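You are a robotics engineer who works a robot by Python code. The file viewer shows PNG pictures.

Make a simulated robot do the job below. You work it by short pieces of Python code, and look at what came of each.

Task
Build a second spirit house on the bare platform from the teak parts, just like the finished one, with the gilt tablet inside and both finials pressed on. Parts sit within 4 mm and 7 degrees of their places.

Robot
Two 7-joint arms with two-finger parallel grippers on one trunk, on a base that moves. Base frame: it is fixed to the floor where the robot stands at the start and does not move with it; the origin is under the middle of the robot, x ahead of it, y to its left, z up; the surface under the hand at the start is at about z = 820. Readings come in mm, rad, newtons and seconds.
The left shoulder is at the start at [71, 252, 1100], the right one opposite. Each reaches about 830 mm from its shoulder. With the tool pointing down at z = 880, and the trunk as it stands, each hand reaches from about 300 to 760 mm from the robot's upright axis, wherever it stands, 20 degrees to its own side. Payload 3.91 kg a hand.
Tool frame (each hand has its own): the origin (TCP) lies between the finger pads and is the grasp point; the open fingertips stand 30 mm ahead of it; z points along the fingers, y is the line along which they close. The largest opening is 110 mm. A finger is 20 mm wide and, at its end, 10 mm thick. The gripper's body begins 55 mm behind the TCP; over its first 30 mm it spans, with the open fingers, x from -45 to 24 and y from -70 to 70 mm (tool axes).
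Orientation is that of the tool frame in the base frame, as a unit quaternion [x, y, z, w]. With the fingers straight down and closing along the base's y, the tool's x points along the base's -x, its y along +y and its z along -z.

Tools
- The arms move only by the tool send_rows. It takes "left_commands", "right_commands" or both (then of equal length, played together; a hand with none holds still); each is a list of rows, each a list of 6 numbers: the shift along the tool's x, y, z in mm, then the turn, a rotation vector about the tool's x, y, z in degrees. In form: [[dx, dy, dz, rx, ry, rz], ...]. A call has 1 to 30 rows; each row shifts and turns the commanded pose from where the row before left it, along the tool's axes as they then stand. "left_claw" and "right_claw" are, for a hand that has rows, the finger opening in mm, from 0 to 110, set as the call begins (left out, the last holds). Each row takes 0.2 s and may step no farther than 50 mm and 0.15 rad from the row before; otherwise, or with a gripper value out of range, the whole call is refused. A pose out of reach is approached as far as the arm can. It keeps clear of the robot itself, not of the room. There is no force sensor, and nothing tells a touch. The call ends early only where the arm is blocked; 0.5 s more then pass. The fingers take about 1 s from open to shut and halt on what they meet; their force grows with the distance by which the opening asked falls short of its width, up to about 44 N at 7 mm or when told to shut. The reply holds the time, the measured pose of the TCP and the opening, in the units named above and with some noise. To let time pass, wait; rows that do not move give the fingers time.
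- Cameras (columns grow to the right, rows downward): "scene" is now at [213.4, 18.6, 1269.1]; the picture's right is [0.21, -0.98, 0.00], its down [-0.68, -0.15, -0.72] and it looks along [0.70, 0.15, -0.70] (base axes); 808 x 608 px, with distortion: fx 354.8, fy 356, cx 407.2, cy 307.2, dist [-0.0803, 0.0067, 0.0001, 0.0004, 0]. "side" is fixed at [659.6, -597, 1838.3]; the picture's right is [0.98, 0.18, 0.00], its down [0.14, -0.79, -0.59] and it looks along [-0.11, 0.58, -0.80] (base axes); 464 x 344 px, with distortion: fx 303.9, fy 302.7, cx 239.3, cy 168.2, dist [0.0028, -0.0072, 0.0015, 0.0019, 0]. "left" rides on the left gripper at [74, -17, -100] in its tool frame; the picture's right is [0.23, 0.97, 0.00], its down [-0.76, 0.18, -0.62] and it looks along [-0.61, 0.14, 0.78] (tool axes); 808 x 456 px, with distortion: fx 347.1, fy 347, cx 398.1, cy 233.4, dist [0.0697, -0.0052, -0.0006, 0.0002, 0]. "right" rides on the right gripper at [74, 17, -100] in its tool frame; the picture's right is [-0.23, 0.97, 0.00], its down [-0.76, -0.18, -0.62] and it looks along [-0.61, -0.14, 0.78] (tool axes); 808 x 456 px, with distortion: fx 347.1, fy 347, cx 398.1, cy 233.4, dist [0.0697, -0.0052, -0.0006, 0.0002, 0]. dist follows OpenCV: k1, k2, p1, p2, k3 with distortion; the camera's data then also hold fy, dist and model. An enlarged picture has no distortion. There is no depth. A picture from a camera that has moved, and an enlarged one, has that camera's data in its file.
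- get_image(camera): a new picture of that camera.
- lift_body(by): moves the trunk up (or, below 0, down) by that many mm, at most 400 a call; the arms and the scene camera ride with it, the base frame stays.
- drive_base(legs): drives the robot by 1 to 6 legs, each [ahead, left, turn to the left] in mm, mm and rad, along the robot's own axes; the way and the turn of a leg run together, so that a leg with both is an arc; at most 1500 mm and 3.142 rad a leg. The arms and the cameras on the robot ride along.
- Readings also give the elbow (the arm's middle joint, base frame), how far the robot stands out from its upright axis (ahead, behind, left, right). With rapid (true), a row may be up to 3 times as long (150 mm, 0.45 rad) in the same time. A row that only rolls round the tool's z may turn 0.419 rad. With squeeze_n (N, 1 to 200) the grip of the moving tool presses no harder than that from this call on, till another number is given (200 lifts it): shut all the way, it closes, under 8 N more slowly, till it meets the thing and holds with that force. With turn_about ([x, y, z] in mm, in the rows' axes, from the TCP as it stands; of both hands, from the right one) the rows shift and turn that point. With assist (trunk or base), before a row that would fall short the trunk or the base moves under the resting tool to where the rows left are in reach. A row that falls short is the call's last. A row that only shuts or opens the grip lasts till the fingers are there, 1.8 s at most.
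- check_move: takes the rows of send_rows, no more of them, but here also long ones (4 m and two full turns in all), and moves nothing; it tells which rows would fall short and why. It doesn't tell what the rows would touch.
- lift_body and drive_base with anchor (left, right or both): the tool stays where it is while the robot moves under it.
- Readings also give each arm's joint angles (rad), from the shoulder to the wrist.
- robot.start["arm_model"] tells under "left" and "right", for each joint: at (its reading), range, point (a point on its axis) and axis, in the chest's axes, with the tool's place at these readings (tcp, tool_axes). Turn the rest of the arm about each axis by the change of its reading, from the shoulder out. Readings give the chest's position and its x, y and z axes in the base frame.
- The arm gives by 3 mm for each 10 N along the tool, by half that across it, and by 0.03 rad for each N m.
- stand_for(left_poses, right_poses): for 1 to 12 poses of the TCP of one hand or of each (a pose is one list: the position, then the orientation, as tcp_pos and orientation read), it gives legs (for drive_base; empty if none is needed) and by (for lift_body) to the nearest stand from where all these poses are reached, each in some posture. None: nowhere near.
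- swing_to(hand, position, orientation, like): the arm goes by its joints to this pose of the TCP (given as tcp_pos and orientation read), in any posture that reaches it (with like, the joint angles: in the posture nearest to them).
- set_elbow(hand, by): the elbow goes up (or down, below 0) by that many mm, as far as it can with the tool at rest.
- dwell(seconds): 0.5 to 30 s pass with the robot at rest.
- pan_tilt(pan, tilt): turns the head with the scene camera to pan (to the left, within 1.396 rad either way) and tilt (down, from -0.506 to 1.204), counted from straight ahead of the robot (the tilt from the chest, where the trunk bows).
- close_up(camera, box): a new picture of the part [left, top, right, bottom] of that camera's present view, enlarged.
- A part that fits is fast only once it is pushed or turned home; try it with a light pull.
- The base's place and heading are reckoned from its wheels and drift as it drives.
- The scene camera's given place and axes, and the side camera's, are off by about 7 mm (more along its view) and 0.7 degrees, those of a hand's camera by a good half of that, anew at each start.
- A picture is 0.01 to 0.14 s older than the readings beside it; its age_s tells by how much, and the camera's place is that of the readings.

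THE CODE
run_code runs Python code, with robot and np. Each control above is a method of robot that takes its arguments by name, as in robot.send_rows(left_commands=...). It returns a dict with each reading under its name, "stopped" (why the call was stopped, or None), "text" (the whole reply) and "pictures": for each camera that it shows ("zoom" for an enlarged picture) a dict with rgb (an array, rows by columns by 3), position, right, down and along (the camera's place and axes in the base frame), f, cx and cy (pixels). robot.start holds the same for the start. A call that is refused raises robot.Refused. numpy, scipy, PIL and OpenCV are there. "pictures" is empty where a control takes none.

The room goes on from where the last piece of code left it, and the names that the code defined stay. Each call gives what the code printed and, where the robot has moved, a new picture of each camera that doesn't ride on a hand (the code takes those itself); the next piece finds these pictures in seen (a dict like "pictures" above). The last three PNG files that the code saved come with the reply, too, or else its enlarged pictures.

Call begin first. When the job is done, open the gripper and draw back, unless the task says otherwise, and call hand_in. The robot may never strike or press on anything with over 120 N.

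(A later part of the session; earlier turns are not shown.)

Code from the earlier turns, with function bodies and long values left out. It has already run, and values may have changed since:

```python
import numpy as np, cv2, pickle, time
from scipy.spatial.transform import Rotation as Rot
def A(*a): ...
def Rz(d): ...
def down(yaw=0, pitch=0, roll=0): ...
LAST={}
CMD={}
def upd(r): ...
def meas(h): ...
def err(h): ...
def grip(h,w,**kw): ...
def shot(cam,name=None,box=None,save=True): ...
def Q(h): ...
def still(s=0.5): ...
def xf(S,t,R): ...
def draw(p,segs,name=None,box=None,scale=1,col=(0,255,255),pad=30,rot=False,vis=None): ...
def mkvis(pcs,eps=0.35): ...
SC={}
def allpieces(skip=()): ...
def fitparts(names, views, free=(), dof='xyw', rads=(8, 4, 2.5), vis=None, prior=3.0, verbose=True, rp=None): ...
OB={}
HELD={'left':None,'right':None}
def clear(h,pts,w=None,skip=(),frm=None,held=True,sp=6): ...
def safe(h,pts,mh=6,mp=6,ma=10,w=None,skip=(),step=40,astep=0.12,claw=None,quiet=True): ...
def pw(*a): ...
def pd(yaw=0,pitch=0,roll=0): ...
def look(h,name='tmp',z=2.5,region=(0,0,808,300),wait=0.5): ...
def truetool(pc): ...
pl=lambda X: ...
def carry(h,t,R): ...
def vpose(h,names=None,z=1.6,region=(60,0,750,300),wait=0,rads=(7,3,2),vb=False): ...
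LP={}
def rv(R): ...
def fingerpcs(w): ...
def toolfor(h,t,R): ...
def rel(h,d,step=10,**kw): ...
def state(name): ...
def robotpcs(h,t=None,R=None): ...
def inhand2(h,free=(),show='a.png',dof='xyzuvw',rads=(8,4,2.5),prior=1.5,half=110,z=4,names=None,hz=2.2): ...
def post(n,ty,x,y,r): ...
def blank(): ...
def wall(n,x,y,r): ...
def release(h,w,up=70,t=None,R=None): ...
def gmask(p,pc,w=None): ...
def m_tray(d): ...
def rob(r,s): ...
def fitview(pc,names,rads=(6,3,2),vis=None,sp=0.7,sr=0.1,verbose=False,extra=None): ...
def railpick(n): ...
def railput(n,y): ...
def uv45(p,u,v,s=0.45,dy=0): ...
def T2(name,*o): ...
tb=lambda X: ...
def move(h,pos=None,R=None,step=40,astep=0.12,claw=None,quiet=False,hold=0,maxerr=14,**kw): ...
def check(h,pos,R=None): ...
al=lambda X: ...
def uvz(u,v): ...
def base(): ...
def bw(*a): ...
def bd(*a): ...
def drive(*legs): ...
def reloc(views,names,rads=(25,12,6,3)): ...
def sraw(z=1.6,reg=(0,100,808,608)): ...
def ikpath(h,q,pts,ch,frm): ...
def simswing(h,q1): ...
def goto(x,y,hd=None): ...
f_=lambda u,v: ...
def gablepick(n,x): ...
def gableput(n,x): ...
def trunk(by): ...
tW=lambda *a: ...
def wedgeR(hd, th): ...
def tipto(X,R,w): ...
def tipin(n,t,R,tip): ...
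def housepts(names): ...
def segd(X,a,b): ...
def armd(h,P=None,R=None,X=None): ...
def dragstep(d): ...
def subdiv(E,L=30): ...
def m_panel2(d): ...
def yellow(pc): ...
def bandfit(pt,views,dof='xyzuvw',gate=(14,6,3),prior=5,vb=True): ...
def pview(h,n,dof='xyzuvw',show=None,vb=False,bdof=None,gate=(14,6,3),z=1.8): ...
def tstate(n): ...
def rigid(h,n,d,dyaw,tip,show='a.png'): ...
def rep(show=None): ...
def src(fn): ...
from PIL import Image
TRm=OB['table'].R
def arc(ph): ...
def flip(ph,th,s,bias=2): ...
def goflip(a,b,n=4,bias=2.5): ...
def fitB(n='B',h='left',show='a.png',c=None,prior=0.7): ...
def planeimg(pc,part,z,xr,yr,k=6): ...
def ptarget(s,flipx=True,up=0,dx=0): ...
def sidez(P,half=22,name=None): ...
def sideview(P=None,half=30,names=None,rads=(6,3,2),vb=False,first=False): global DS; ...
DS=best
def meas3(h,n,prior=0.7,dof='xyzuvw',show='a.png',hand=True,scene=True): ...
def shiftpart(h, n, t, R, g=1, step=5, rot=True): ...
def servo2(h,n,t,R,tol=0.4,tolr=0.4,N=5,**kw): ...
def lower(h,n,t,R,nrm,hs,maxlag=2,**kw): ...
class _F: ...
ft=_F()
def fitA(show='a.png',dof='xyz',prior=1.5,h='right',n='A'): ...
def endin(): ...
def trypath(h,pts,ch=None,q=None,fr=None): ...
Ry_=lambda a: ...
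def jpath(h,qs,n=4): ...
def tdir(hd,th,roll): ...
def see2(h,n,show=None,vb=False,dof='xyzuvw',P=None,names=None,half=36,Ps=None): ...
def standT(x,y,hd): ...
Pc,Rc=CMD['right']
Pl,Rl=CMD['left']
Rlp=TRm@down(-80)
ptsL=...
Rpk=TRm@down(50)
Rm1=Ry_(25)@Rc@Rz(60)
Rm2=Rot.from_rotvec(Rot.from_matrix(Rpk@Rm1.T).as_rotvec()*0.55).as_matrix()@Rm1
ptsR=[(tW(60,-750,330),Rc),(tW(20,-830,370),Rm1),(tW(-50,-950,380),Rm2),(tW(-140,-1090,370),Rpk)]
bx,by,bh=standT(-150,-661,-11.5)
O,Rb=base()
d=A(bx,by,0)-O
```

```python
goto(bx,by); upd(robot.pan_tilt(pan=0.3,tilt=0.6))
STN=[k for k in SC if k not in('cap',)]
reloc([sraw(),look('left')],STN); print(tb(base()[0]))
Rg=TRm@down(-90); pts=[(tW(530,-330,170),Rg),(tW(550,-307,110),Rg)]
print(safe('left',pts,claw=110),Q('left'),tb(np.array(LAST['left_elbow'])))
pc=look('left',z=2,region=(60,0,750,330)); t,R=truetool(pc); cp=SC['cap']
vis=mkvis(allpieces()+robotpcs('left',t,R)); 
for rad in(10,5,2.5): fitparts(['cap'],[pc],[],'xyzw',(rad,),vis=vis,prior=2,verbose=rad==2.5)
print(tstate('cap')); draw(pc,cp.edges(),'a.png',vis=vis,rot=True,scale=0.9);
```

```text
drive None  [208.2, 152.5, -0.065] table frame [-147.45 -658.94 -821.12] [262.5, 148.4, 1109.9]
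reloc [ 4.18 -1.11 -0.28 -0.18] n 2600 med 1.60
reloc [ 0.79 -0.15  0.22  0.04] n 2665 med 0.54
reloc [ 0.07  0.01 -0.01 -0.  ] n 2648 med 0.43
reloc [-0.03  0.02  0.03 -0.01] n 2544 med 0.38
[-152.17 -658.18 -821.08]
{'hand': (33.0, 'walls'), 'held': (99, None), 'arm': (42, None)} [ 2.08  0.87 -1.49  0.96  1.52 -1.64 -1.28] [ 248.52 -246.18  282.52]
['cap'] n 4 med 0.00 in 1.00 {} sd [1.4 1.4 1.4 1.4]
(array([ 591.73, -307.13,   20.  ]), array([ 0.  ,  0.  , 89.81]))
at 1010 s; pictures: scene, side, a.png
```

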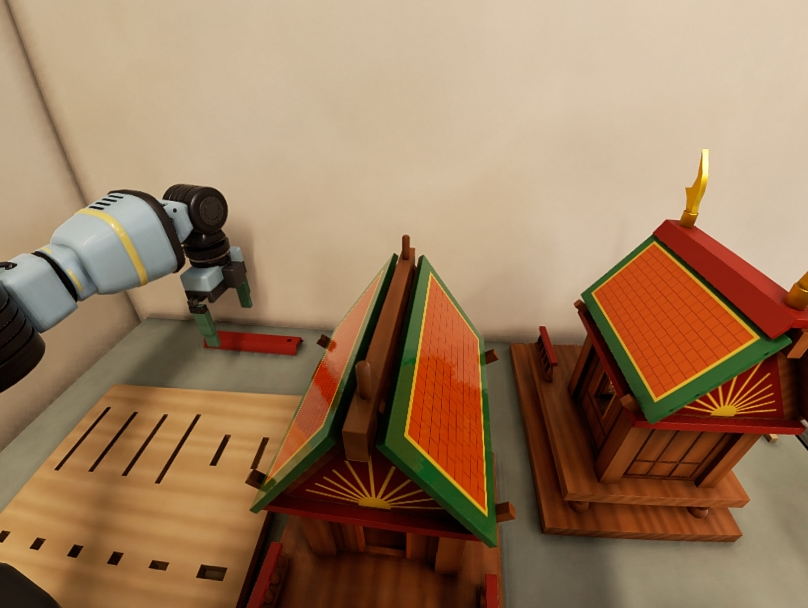

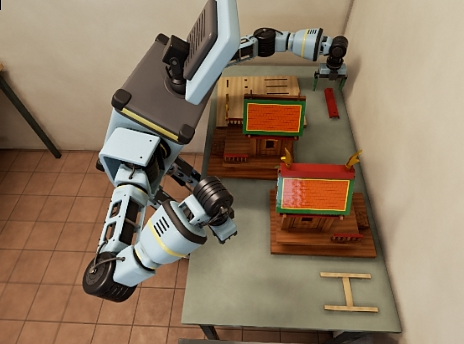

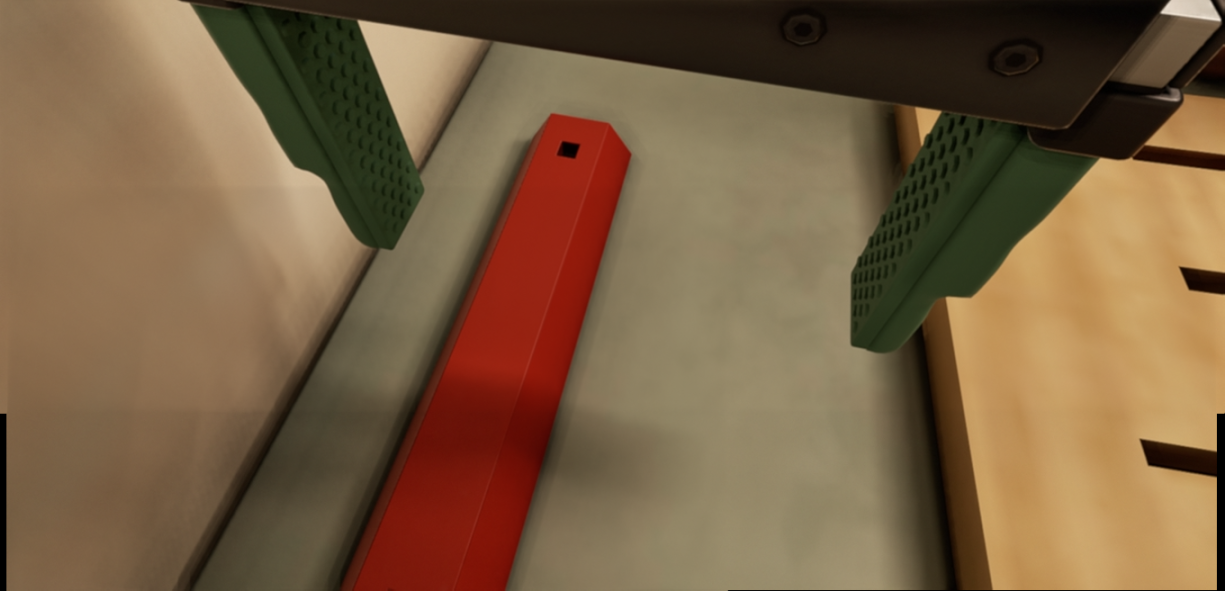

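```python
def hfit(h,n,dof='xyzw',rads=(10,5,2.5),prior=2,show='a.png',region=(60,0,750,400),z=2,free=()):
    pc=look(h,z=z,region=region); t,R=truetool(pc); LP[h]=pc; carry(h,t,R)
    for rad in rads:
        vis=mkvis(allpieces()+[xf(q,t,R) for q in fingerpcs(LAST[h+'_opening'])]); fitparts([n],[pc],free,dof,(rad,),vis=vis,prior=prior,verbose=rad==rads[-1])
    if show: draw(pc,SC[n].edges(),show,vis=vis,rot=True,scale=0.8)
    return t,R,pc
t,R,pc=hfit('left','cap'); print(tstate('cap'),tb(t))
ft.t=OB['table'].t.copy(); ft.R=OB['table'].R; TRm=OB['table'].R
im=planeimg(pc,ft,0,(440,700),(-440,-220),k=3); Image.fromarray((im*0.7).astype(np.uint8)).save('b.png')
```

```text
['cap'] n 112 med 0.33 in 0.68 {} sd [0.12 0.28 0.32 0.03]
(array([ 592.75, -310.37,   15.82]), array([ 0.  ,  0.  , 89.89])) [ 550.29 -304.08  111.49]
at 1011 s; pictures: scene, side, a.png, b.png
```

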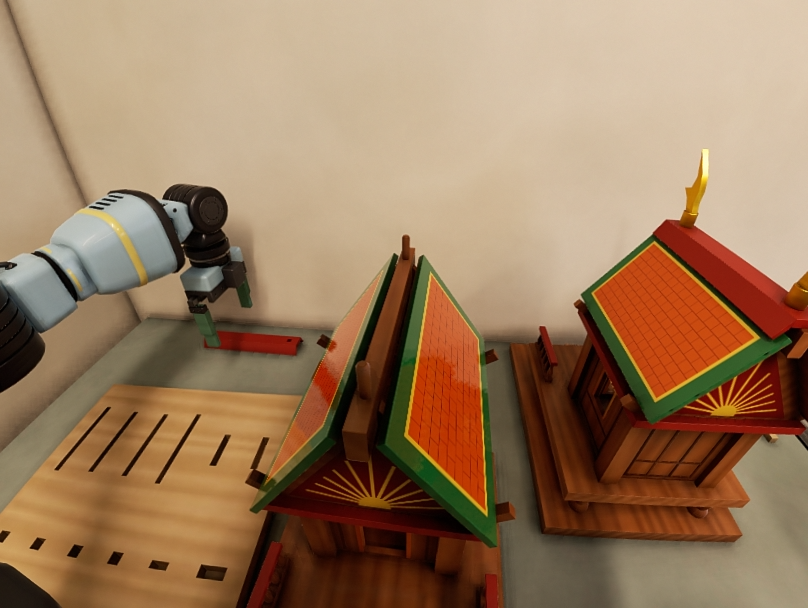

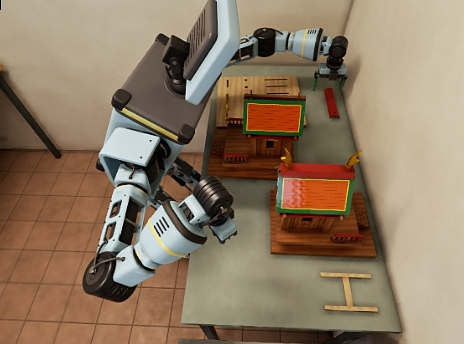

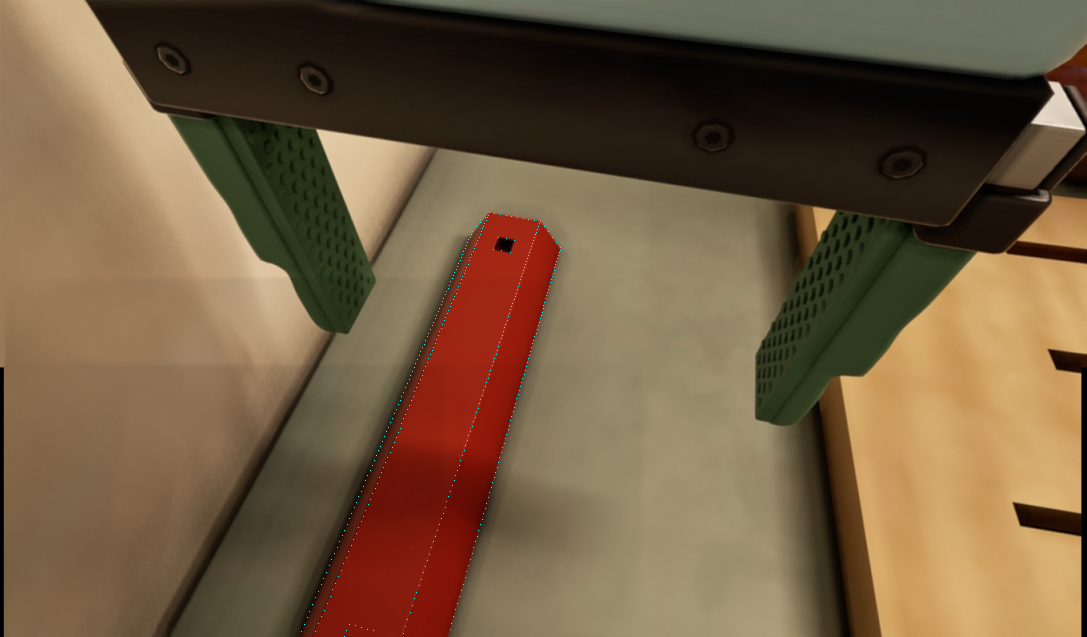

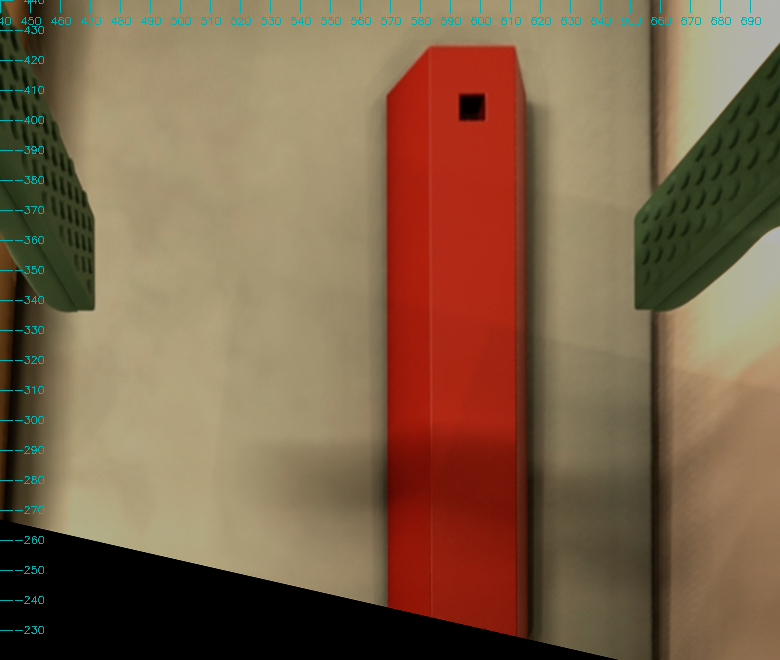

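```python
cp.t=tW(591.3,-306.6,20); cp.R=TRm@Rz(89.85)
Rg=TRm@down(-90.15); grip('left',100)
def totool(h,P,R_,g=1,step=8):
    t,R=truetool(look(h,z=1,wait=0.5)); dR=R_@R.T; move(h,CMD[h][0]+g*(P-t),dR@CMD[h][1],step=step,quiet=True); t,R=truetool(look(h,z=1,wait=0.5)); return t,R
print(clear('left',[(tW(569,-306.6,60),Rg),(tW(569,-306.6,33),Rg)],w=100,skip=('table',)))
t,R=totool('left',tW(568,-306.6,60),Rg); print(tb(t),rv(R@Rg.T))
t,R=totool('left',tW(569,-306.6,38),Rg); print(tb(t),rv(R@Rg.T))
t,R,pc=hfit('left','cap',dof='xyw',rads=(5,2.5),prior=1); print(tstate('cap'),'cap in tool',(cp.t-t)@R)
sidez(t+A(0,0,40),30,'b.png');
```

```text
left opening 100.0 err [0.41 3.7  1.82] [-0.09  0.08  0.14] left joints allow a turn about the tool's z of: [1.745, -4.189]
{'hand': (3.3, 'cap'), 'held': (99, None), 'arm': (23.1, 'walls')}
[ 566.84 -309.49   60.18] [ 0.15 -0.31 -0.04]
[ 569.5  -306.44   37.36] [0.03 0.06 0.05]
['cap'] n 62 med 0.52 in 0.60 {} sd [0.1  0.69 0.05]
(array([ 591.53, -306.6 ,   20.  ]), array([ 0.  ,  0.  , 90.15])) cap in tool [-0.14 22.04 17.44]
at 1017 s; pictures: scene, side, a.png, b.png
```

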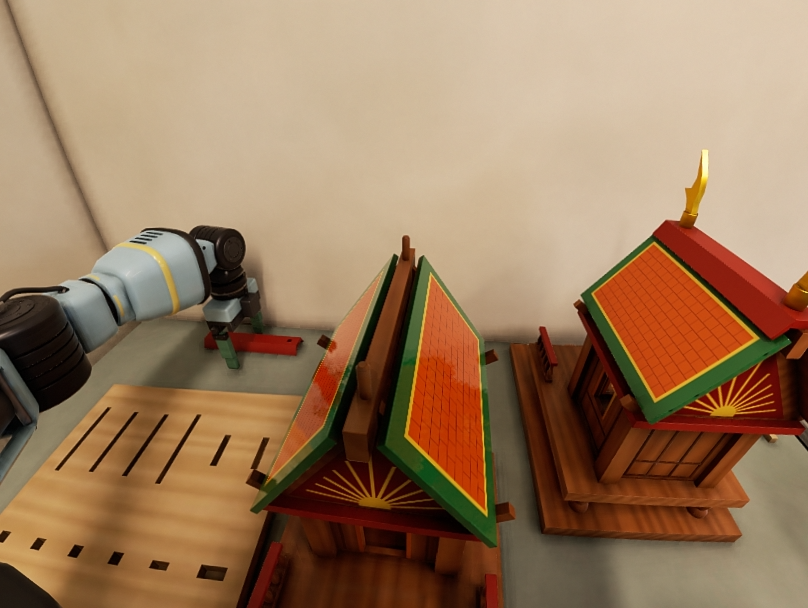

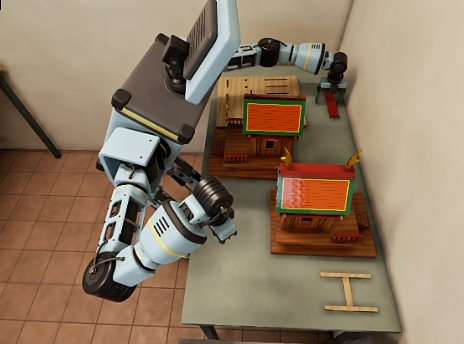

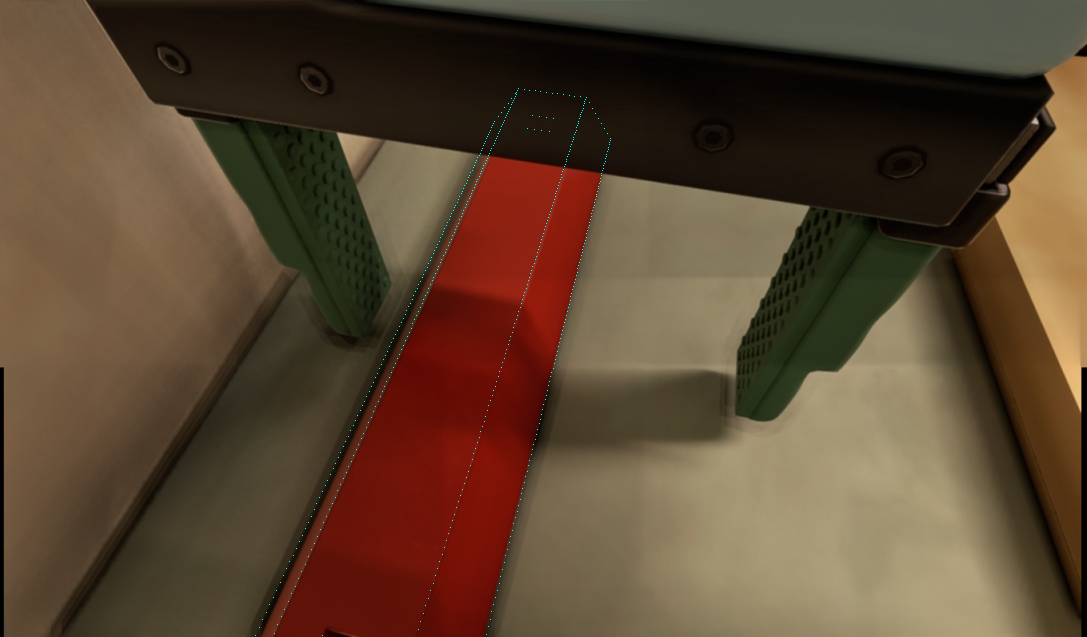

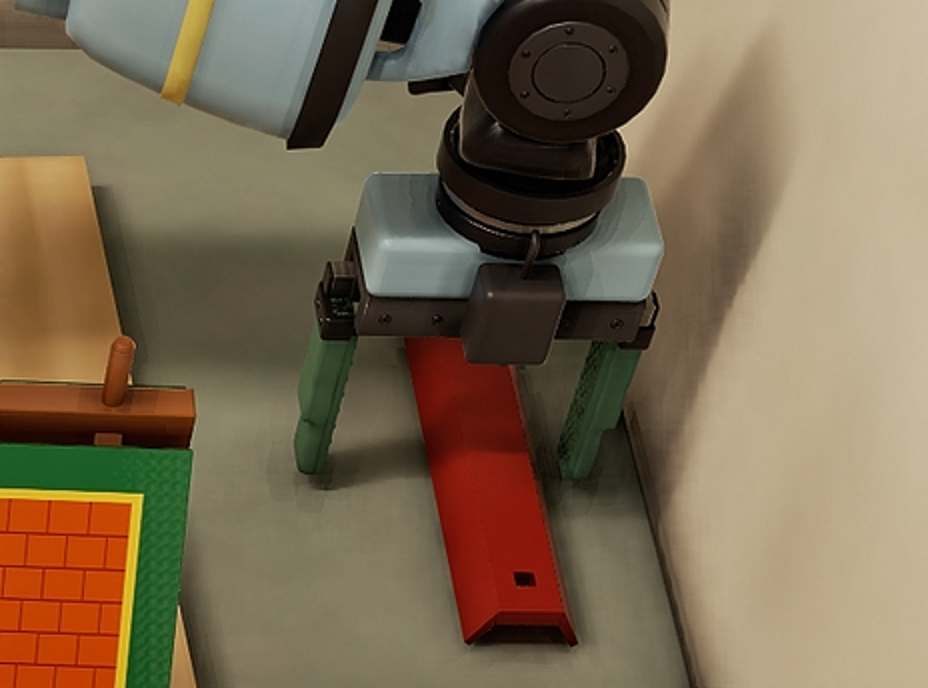

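```python
for dz in(4,1.5,1.5,1.5):
    rel('left',(0,0,-dz),step=2); t,R=truetool(look('left',z=1,wait=0.5)); print(tb(t),'err',err('left')[0],rv(R@Rg.T))
z=shot('left',box=[250,120,560,300]); Image.fromarray(z['rgb']).rotate(180).save('a.png'); sidez(t,14,'b.png');
```

```text
[ 569.1  -306.32   34.76] err [-1.12 -0.11  2.85] [ 0.02  0.14 -0.02]
[ 569.72 -306.41   33.18] err [-0.02 -0.01  2.75] [ 0.09  0.21 -0.03]
[ 569.35 -306.5    31.86] err [-0.52 -0.51  3.05] [-0.01  0.16 -0.02]
[ 569.22 -306.48   28.84] err [-0.42 -0.31  1.35] [ 0.    0.09 -0.01]
at 1021 s; pictures: scene, side, a.png, b.png
```

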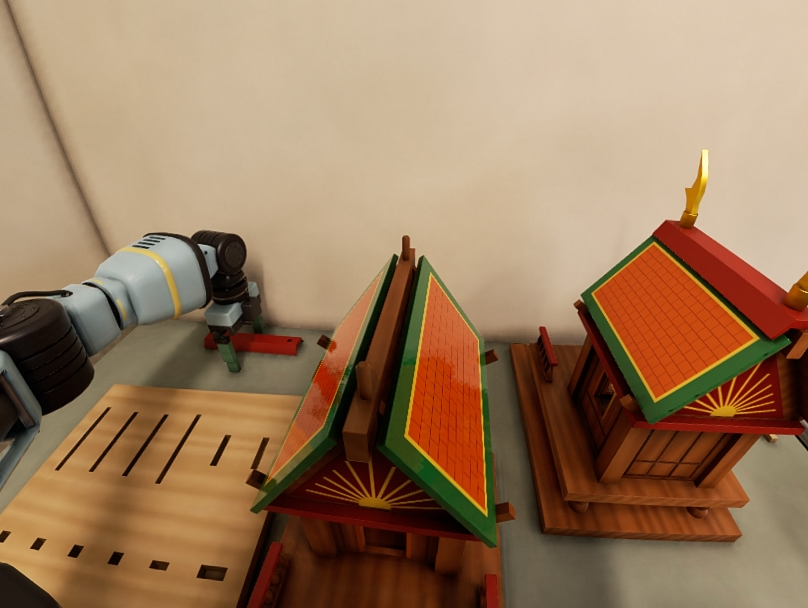

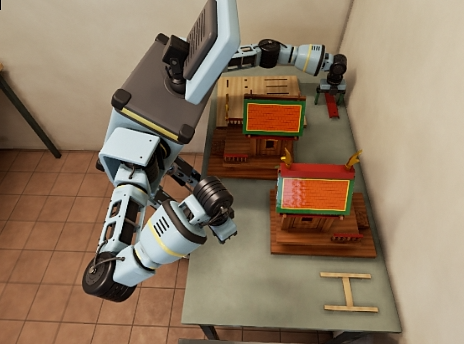

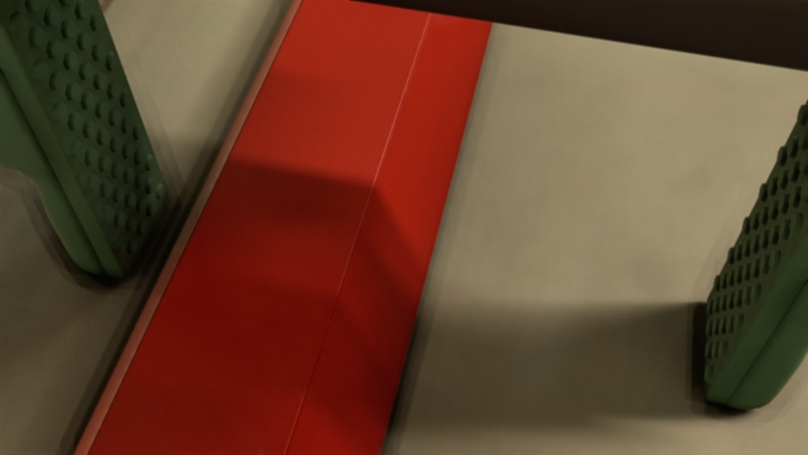

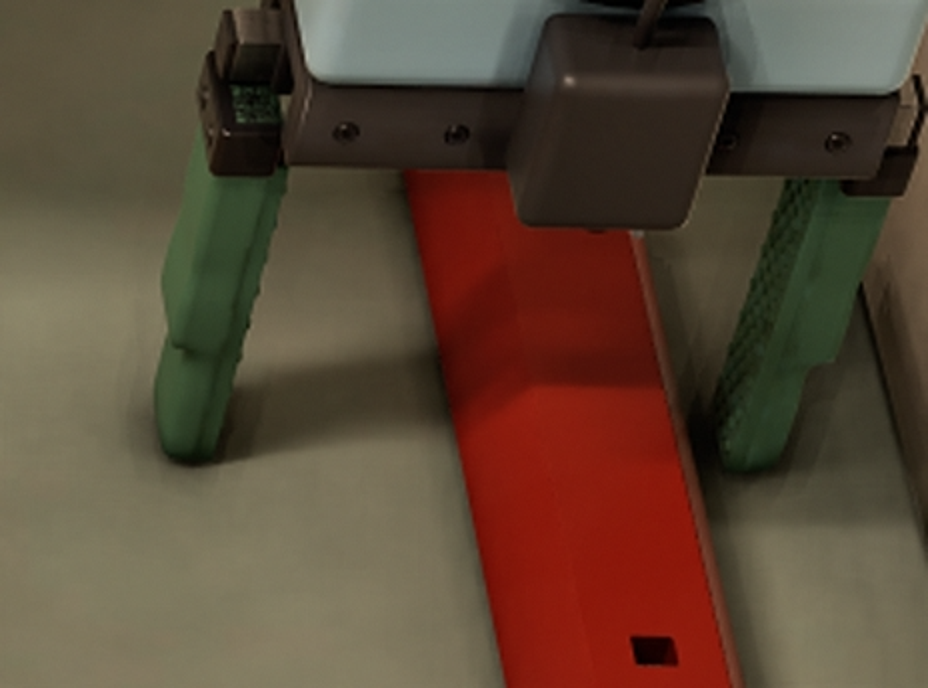

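```python
zs=[]
for dz in(1.5,1.5):
    rel('left',(0,0,-dz),step=2); t,R=truetool(look('left',z=1,wait=0.5)); print(tb(t),'err',err('left')[0],rv(R@Rg.T))
    z=shot('left',box=[250,120,560,300]); zs.append(np.rot90(z['rgb'],2))
Image.fromarray(np.vstack(zs)).save('a.png')
```

```text
[ 569.26 -306.04   28.14] err [-0.62  0.69  2.25] [0.03 0.02 0.08]
[ 569.28 -305.98   28.14] err [-0.62  0.79  3.75] [0.03 0.01 0.07]
at 1023 s; pictures: scene, side, a.png
```

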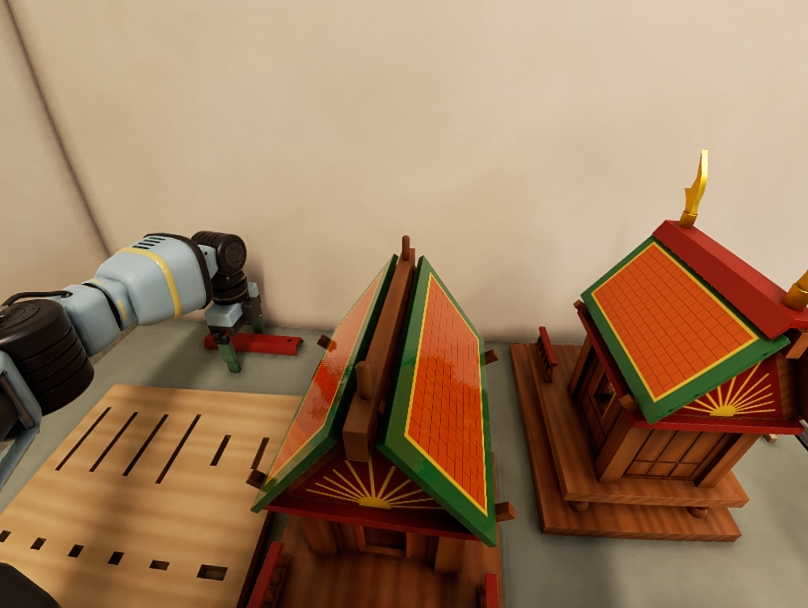

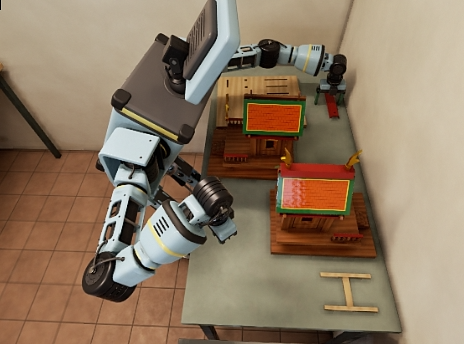

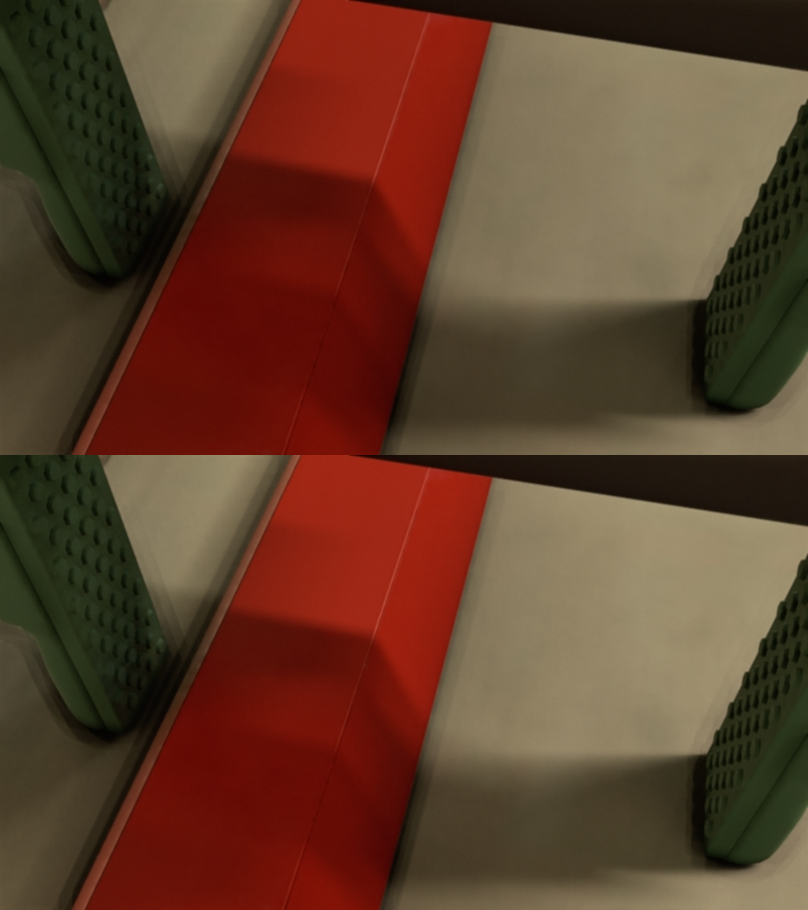

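```python
rel('left',(0,0,1.8),step=2)
for w in(90,78,66,54): grip('left',w,squeeze_n=15)
grip('left',0,squeeze_n=15); grip('left',0,squeeze_n=200); still(0.5)
pc=look('left',z=1); t,R=truetool(pc); cp.t=t+R@A(0,0,10.3); cp.R=TRm@Rz(89.85); HELD['left']=('cap',R.T@(cp.t-t),R.T@cp.R)
z=shot('left',box=[250,120,560,300]); Image.fromarray(z['rgb']).rotate(180).save('a.png'); sidez(t,14,'b.png'); print(tb(t),LAST['left_opening'])
```

```text
left opening 89.8 err [-0.32 -0.01  2.95] [ 0.02 -0.08  0.02] left joints allow a turn about the tool's z of: [1.571, -4.363]
left opening 77.5 err [-0.22 -0.21  2.45] [ 0.11 -0.15  0.18] left joints allow a turn about the tool's z of: [1.571, -4.363]
left opening 68.0 err [ 0.08 -0.21  2.45] [ 0.11 -0.15  0.18] left joints allow a turn about the tool's z of: [1.571, -4.363]
left opening 56.1 err [-0.72 -0.51  3.85] [ 0.18 -0.07  0.02] left joints allow a turn about the tool's z of: [1.571, -4.363]
left opening 45.9 err [-1.02 -0.11  3.85] [ 0.11 -0.15  0.18] left joints allow a turn about the tool's z of: [1.571, -4.363]
left opening 45.1 err [0.08 0.79 3.65] [ 0.02 -0.08  0.18] left joints allow a turn about the tool's z of: [1.571, -4.363]
[ 569.9  -306.12   29.48] 45.1
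at 1030 s; pictures: scene, side, a.png, b.png
```

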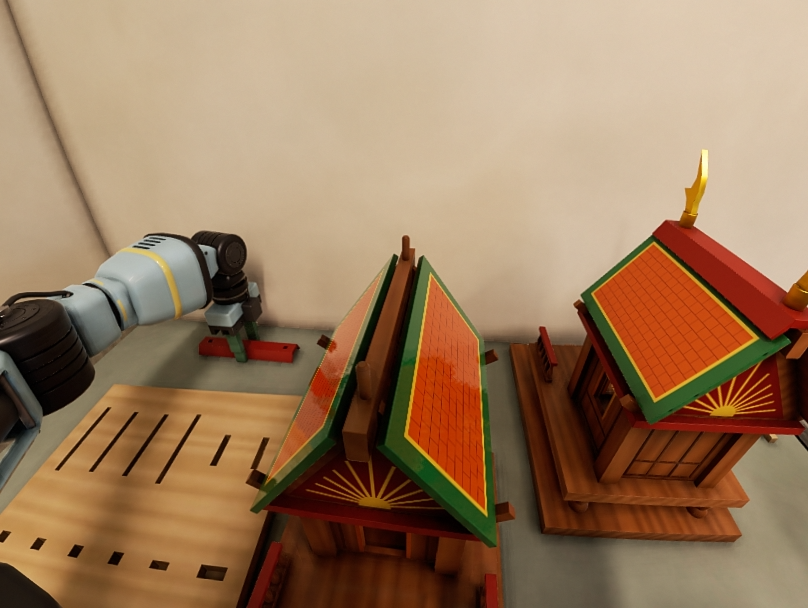

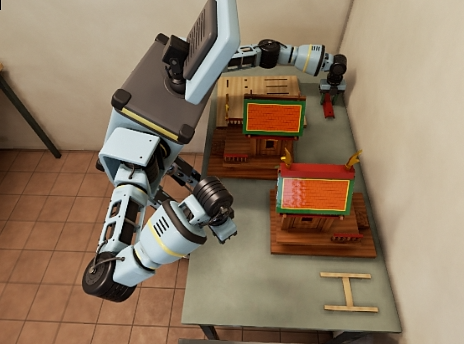

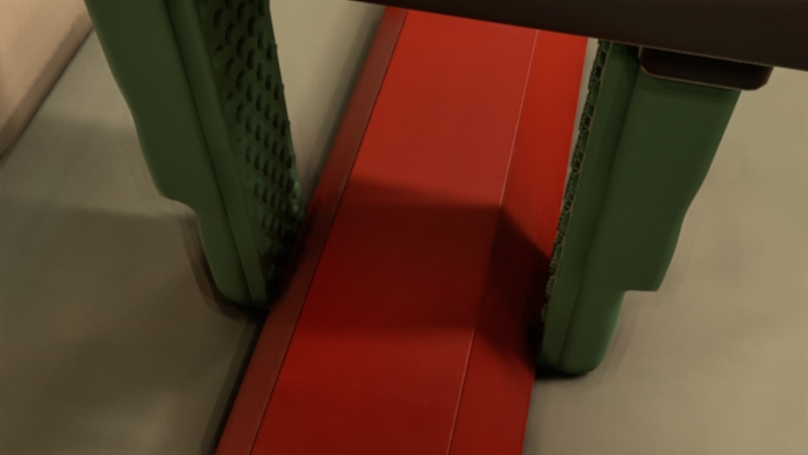

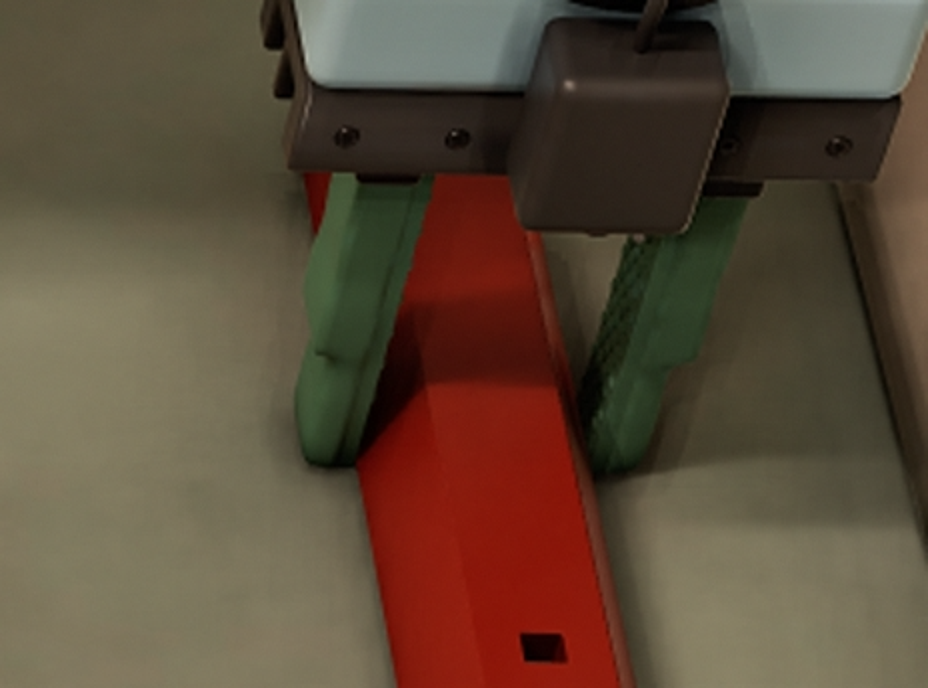

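```python
grip('left',56); rel('left',(0,0,-2.2),step=2); t,R=truetool(look('left',z=1,wait=0.5)); print(tb(t))
grip('left',0,squeeze_n=15); grip('left',0,squeeze_n=200); t,R=truetool(look('left',z=1,wait=0.5)); print(tb(t))
cp.t=t+R@A(0,0,10.2); HELD['left']=('cap',R.T@(cp.t-t),R.T@cp.R)
rel('left',(0,0,8),step=2); rel('left',A(0,0,10)+TRm@A(-8,0,0),step=4); still(2.0); print(LAST['left_opening'])
t,R,pc=hfit('left','cap',dof='yzu' if False else 'xzvw',rads=(5,2.5),prior=1); print((cp.t-t)@R,rv(R.T@cp.R@HELD['left'][2].T)); sidez(t,14,'b.png');
```

```text
left opening 56.0 err [-0.12  0.79  3.65] [ 0.02 -0.08  0.18] left joints allow a turn about the tool's z of: [1.571, -4.363]
[ 569.73 -306.07   29.49]
left opening 45.4 err [-1.12 -0.61  5.55] [ 0.18 -0.07  0.02] left joints allow a turn about the tool's z of: [1.571, -4.363]
left opening 45.0 err [-1.12 -0.61  5.55] [ 0.18 -0.07  0.02] left joints allow a turn about the tool's z of: [1.571, -4.363]
[ 568.83 -306.93   29.29]
45.0
['cap'] n 46 med 0.17 in 1.00 {} sd [0.05 0.22 0.14 0.03]
[-0.05  0.36 10.06] [1.32 0.18 0.2 ]
at 1039 s; pictures: scene, side, a.png, b.png
```

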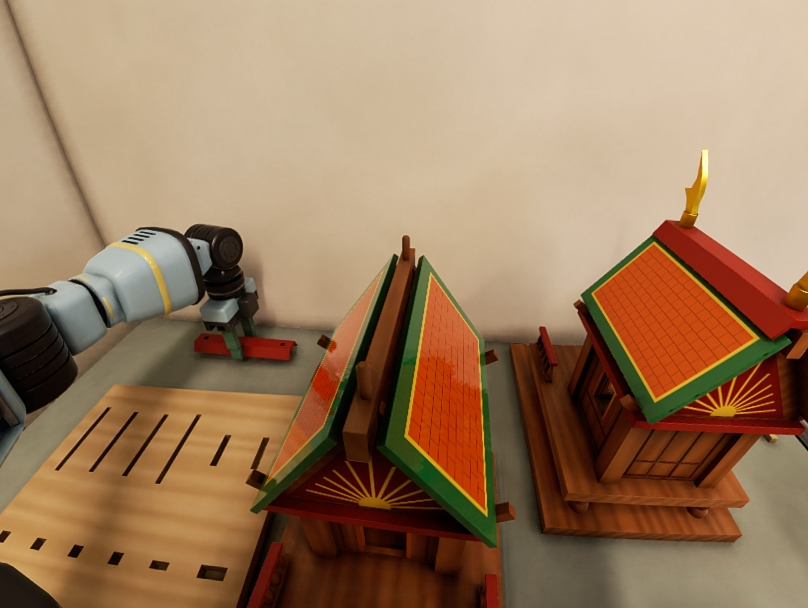

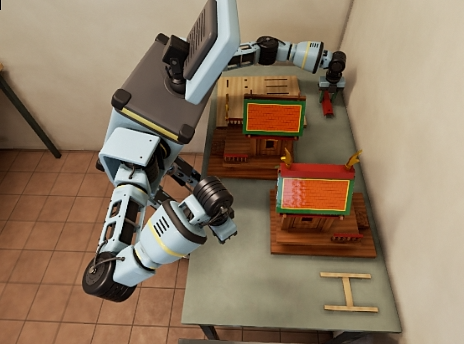

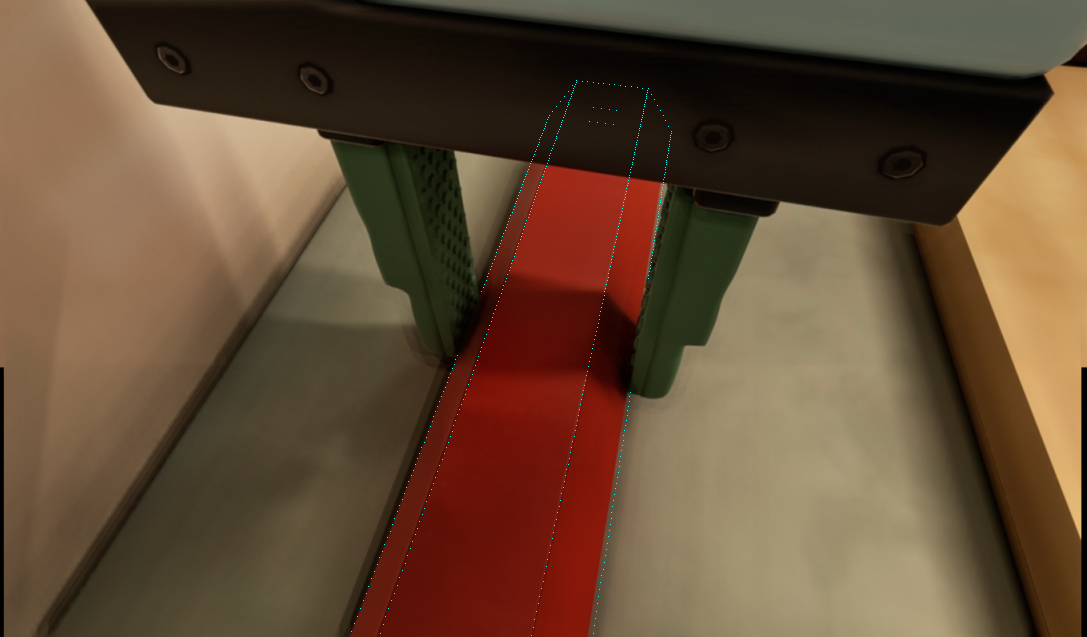

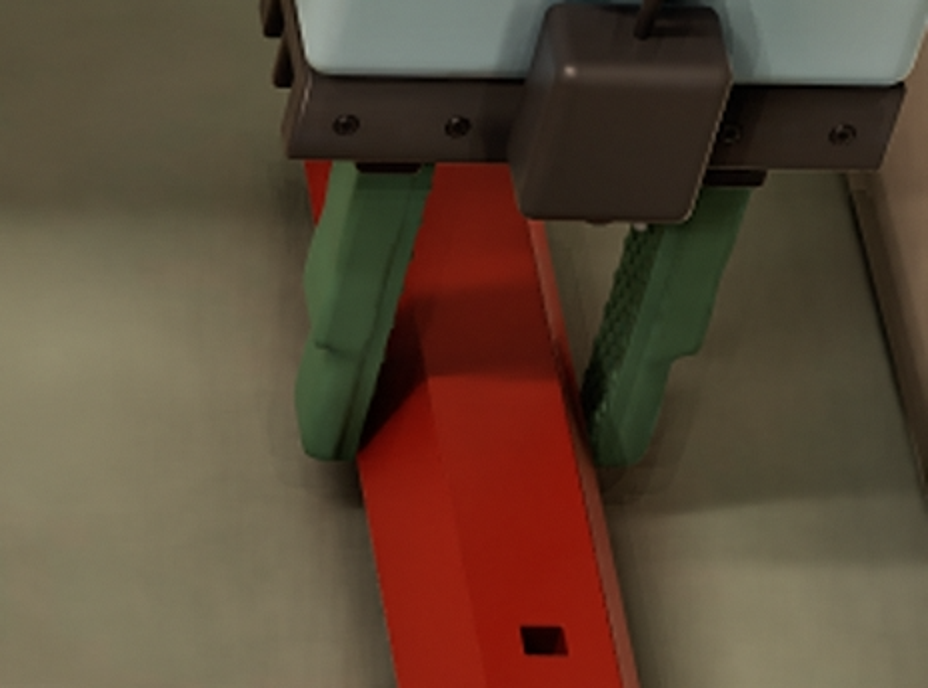

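```python
HELD['left']=('cap',R.T@(cp.t-t),R.T@cp.R)
upd(robot.dwell(seconds=6)); t,R,pc=hfit('left','cap',dof='xzvw',rads=(4,2.5),prior=1,show=None); print((cp.t-t)@R,rv(R.T@cp.R@HELD['left'][2].T),LAST['left_opening'])
pts=[(tW(520,-320,110),Rg),(tW(400,-380,250),TRm@down(-70)),(tW(300,-400,280),TRm@down(-20))]
for o_ in trypath('left',pts): print('  ',o_)
print(safe('left',pts,step=18,astep=0.08),Q('left'),LAST['left_opening'])
trunk(140); print(Q('left'),tb(meas('left')[0]))
TGc=(pw(0,0,259.4),SC['plat'].R@Rz(180)); t,R=meas('left'); carry('left',t,R); print(state('cap'))
blank()
```

```text
['cap'] n 46 med 0.16 in 1.00 {} sd [0.05 0.22 0.14 0.03]
[-0.05  0.36 10.02] [ 0.03  0.   -0.  ] 45.0
   ([2.06, 0.97, -1.48, 1.2, 1.53, -1.63, -1.14], [229.0, -218.0, 282.0])
   ([2.35, 1.11, -1.45, 1.73, 1.75, -1.91, -0.36], [190.0, -181.0, 334.0])
   ([2.62, 1.22, -1.59, 2.06, 1.98, -1.91, 0.77], [150.0, -155.0, 357.0])
{'hand': (17.1, 'table'), 'held': (16.7, 'table'), 'arm': (42, None)} [ 2.44  1.21 -1.36  2.05  1.96 -1.98  0.79] 45.0
trunk None  [-504.0, 11.0] [203.5, 151.5, 1253.7] [ 621.9  470.8 1241.5] [ 535.5 -256.7 1199.2]
[ 1.94  1.09 -1.25  1.87  1.82 -2.01  0.71] [ 301.3  -400.27  420.42]
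(array([ 18.95, 244.22, 332.38]), array([  1.34,  -0.27, 161.62]))
at 1054 s; pictures: scene, side, a.png
```

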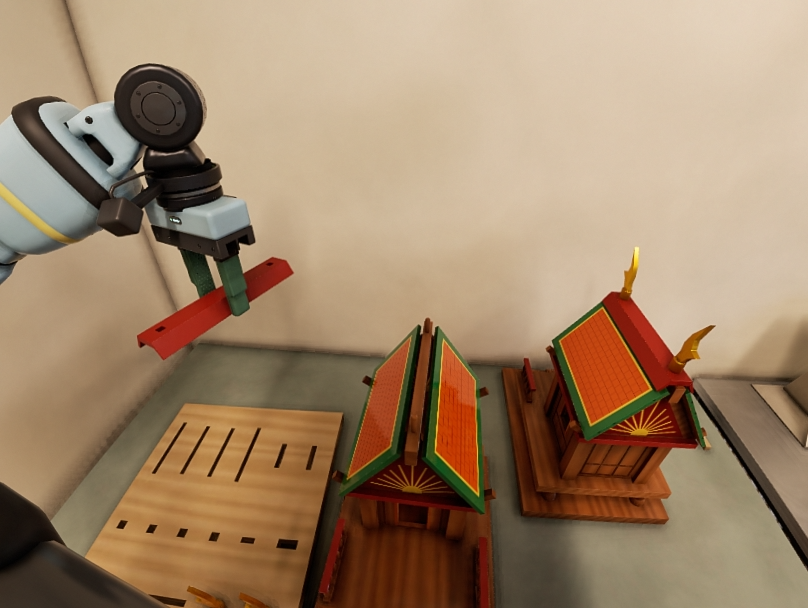

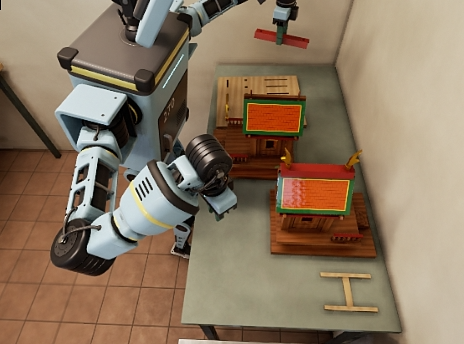

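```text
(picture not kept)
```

```python
upd(robot.pan_tilt(pan=0.3,tilt=0.5)); reloc([sraw(),look('left')],STN,rads=(10,5,3))
pc,ps=inhand2('left',rads=(6,4,2.5),prior=1,half=110,z=4)
TGc=(pw(0,0,259.4),SC['plat'].R@Rz(180)); P,Rt=toolfor('left',*TGc); print(pl(P),rv(Rt@pd(0).T))
pts=[(P+A(0,0,60)+SC['plat'].R@A(0,120,0),Rt),(P+A(0,0,55),Rt),(P,Rt)]
for o_ in trypath('left',pts): print('  ',o_)
print(check('left',pts),clear('left',pts[:2]))
```

```text
reloc [-0.32 -0.59  0.71 -0.02] n 2565 med 0.65
reloc [-0.05 -0.05  0.04 -0.  ] n 2512 med 0.54
reloc [-0.03  0.01  0.02 -0.  ] n 2402 med 0.50
view [ 0.76  0.8  -0.24 -0.11  0.05 -0.02] n 514 med 0.27 in 0.88
view [ 0.09 -0.85 -0.2   0.01  0.   -0.01] n 59 med 0.09 in 1.00
['cap'] n 205 med 0.38 in 0.82 {} sd [0.05 0.05 0.07 0.14 0.06 0.05]
in hand [-1.1   0.25  9.37] change [-1.05 -0.11 -0.69] [ 0.25 -0.31  0.12]
[ -1.07  -0.5  268.76] [1.44 0.29 0.18]
   ([2.13, 0.82, -1.53, 1.91, 1.93, -1.81, 1.32], [185.0, -244.0, 522.0])
   ([2.11, 0.48, -1.54, 1.73, 1.92, -1.74, 1.46], [222.0, -349.0, 539.0])
   ([2.03, 0.5, -1.59, 1.8, 1.84, -1.65, 1.49], [229.0, -345.0, 513.0])
every row is in reach {'hand': (40, None), 'held': (20.3, 'beam'), 'arm': (42, None)}
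at 1056 s; pictures: scene, side, a.png
```

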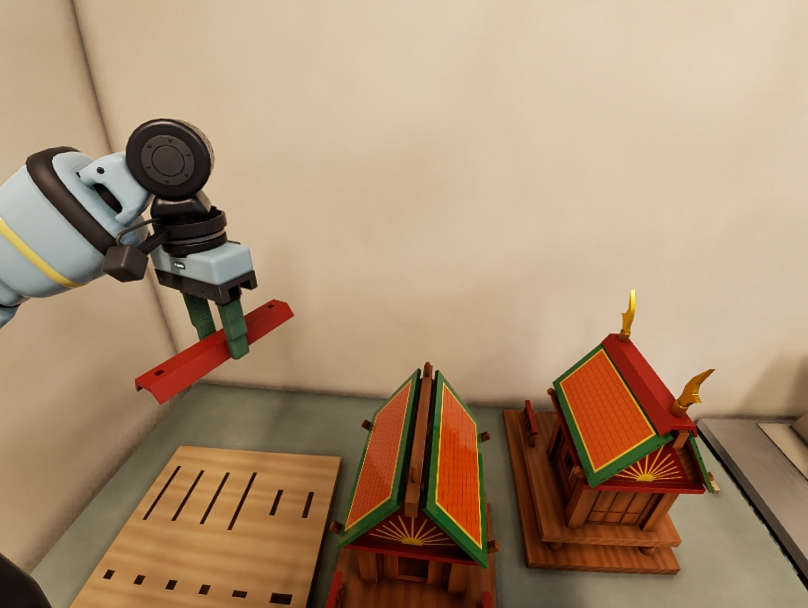

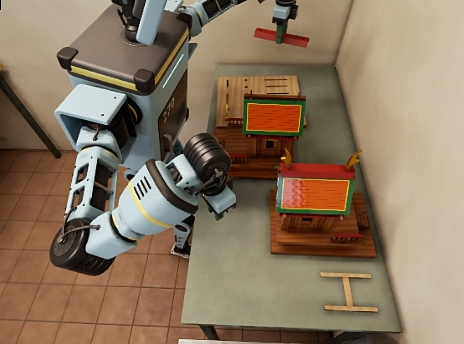

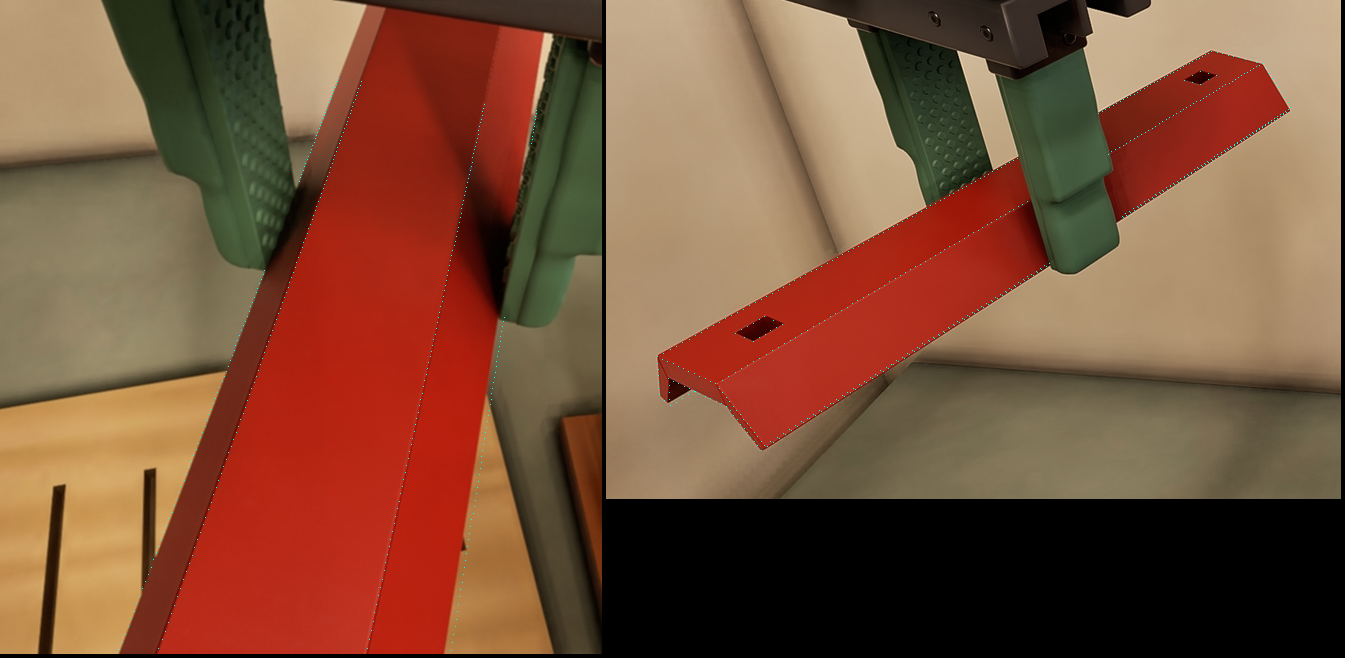

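```python
cp.d=dict(cp.d)
pc,ps=inhand2('left',free=('y2','z2','a','px','ph','X'),rads=(4,2.5,2),prior=1,half=110,z=4,show=None)
P,Rt=toolfor('left',*TGc); print(pl(P),rv(Rt@pd(0).T))
print(safe('left',[(P+A(0,0,60)+SC['plat'].R@A(0,120,0),Rt),(P+A(0,0,58),Rt),(P+A(0,0,32),Rt)],step=18,astep=0.08,mp=5))
t,R,pc=vpose('left',vb=True); print(state('cap'))
DS_old=DS.copy(); sd=sideview(pw(0,-10,200),36,first=True,vb=True)
see2('left','cap',show='a.png',vb=True,P=pw(0,0,240),Ps=pw(0,-10,215)); print(state('cap'))
```

```text
view [ 0.75  0.8  -0.23 -0.11  0.05 -0.02] n 509 med 0.27 in 0.87
view [ 0.14 -0.73 -0.06  0.    0.01 -0.01] n 53 med 0.09 in 0.98
['cap'] n 233 med 0.13 in 0.97 {'y2': 23.25, 'z2': -18.02, 'a': 12.95, 'px': 81.11, 'ph': 4.07, 'X': 99.92} sd [0.09 0.03 0.06 0.09 0.05 0.04]
in hand [-1.22  0.3   9.4 ] change [-0.12  0.04  0.03] [-1.64  0.01 -0.09]
[ -1.2   -0.27 268.8 ] [-0.19  0.11  0.09]
{'hand': (19.4, 'beam'), 'held': (9.5, 'beam'), 'arm': (42, None)}
view [-0.2   0.26  0.08  0.03 -0.02 -0.02] n 743 med 0.44 in 0.88
(array([ -0.25,   0.47, 291.77]), array([   0.1 ,    0.04, -179.93]))
view [ 1.33 -0.45 -2.46  0.09 -0.14 -0.15] n 357 med 0.23 in 0.79
view [ 0.22 -0.07 -0.78  0.01  0.02 -0.02] n 363 med 0.14 in 0.96
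view [-0.03 -0.18 -0.18  0.01 -0.    0.01] n 337 med 0.14 in 0.97
view [ 0.63  0.06 -1.48 -0.13  0.06 -0.03] n 688 med 0.22 in 0.92
['cap'] n 231 med 0.17 in 0.96 {} sd [0.13 0.12 0.16 0.19 0.11 0.08]
(array([ -1.47,   0.16, 292.97]), array([   0.61,    0.22, -179.99]))
at 1061 s; pictures: scene, side, a.png
```

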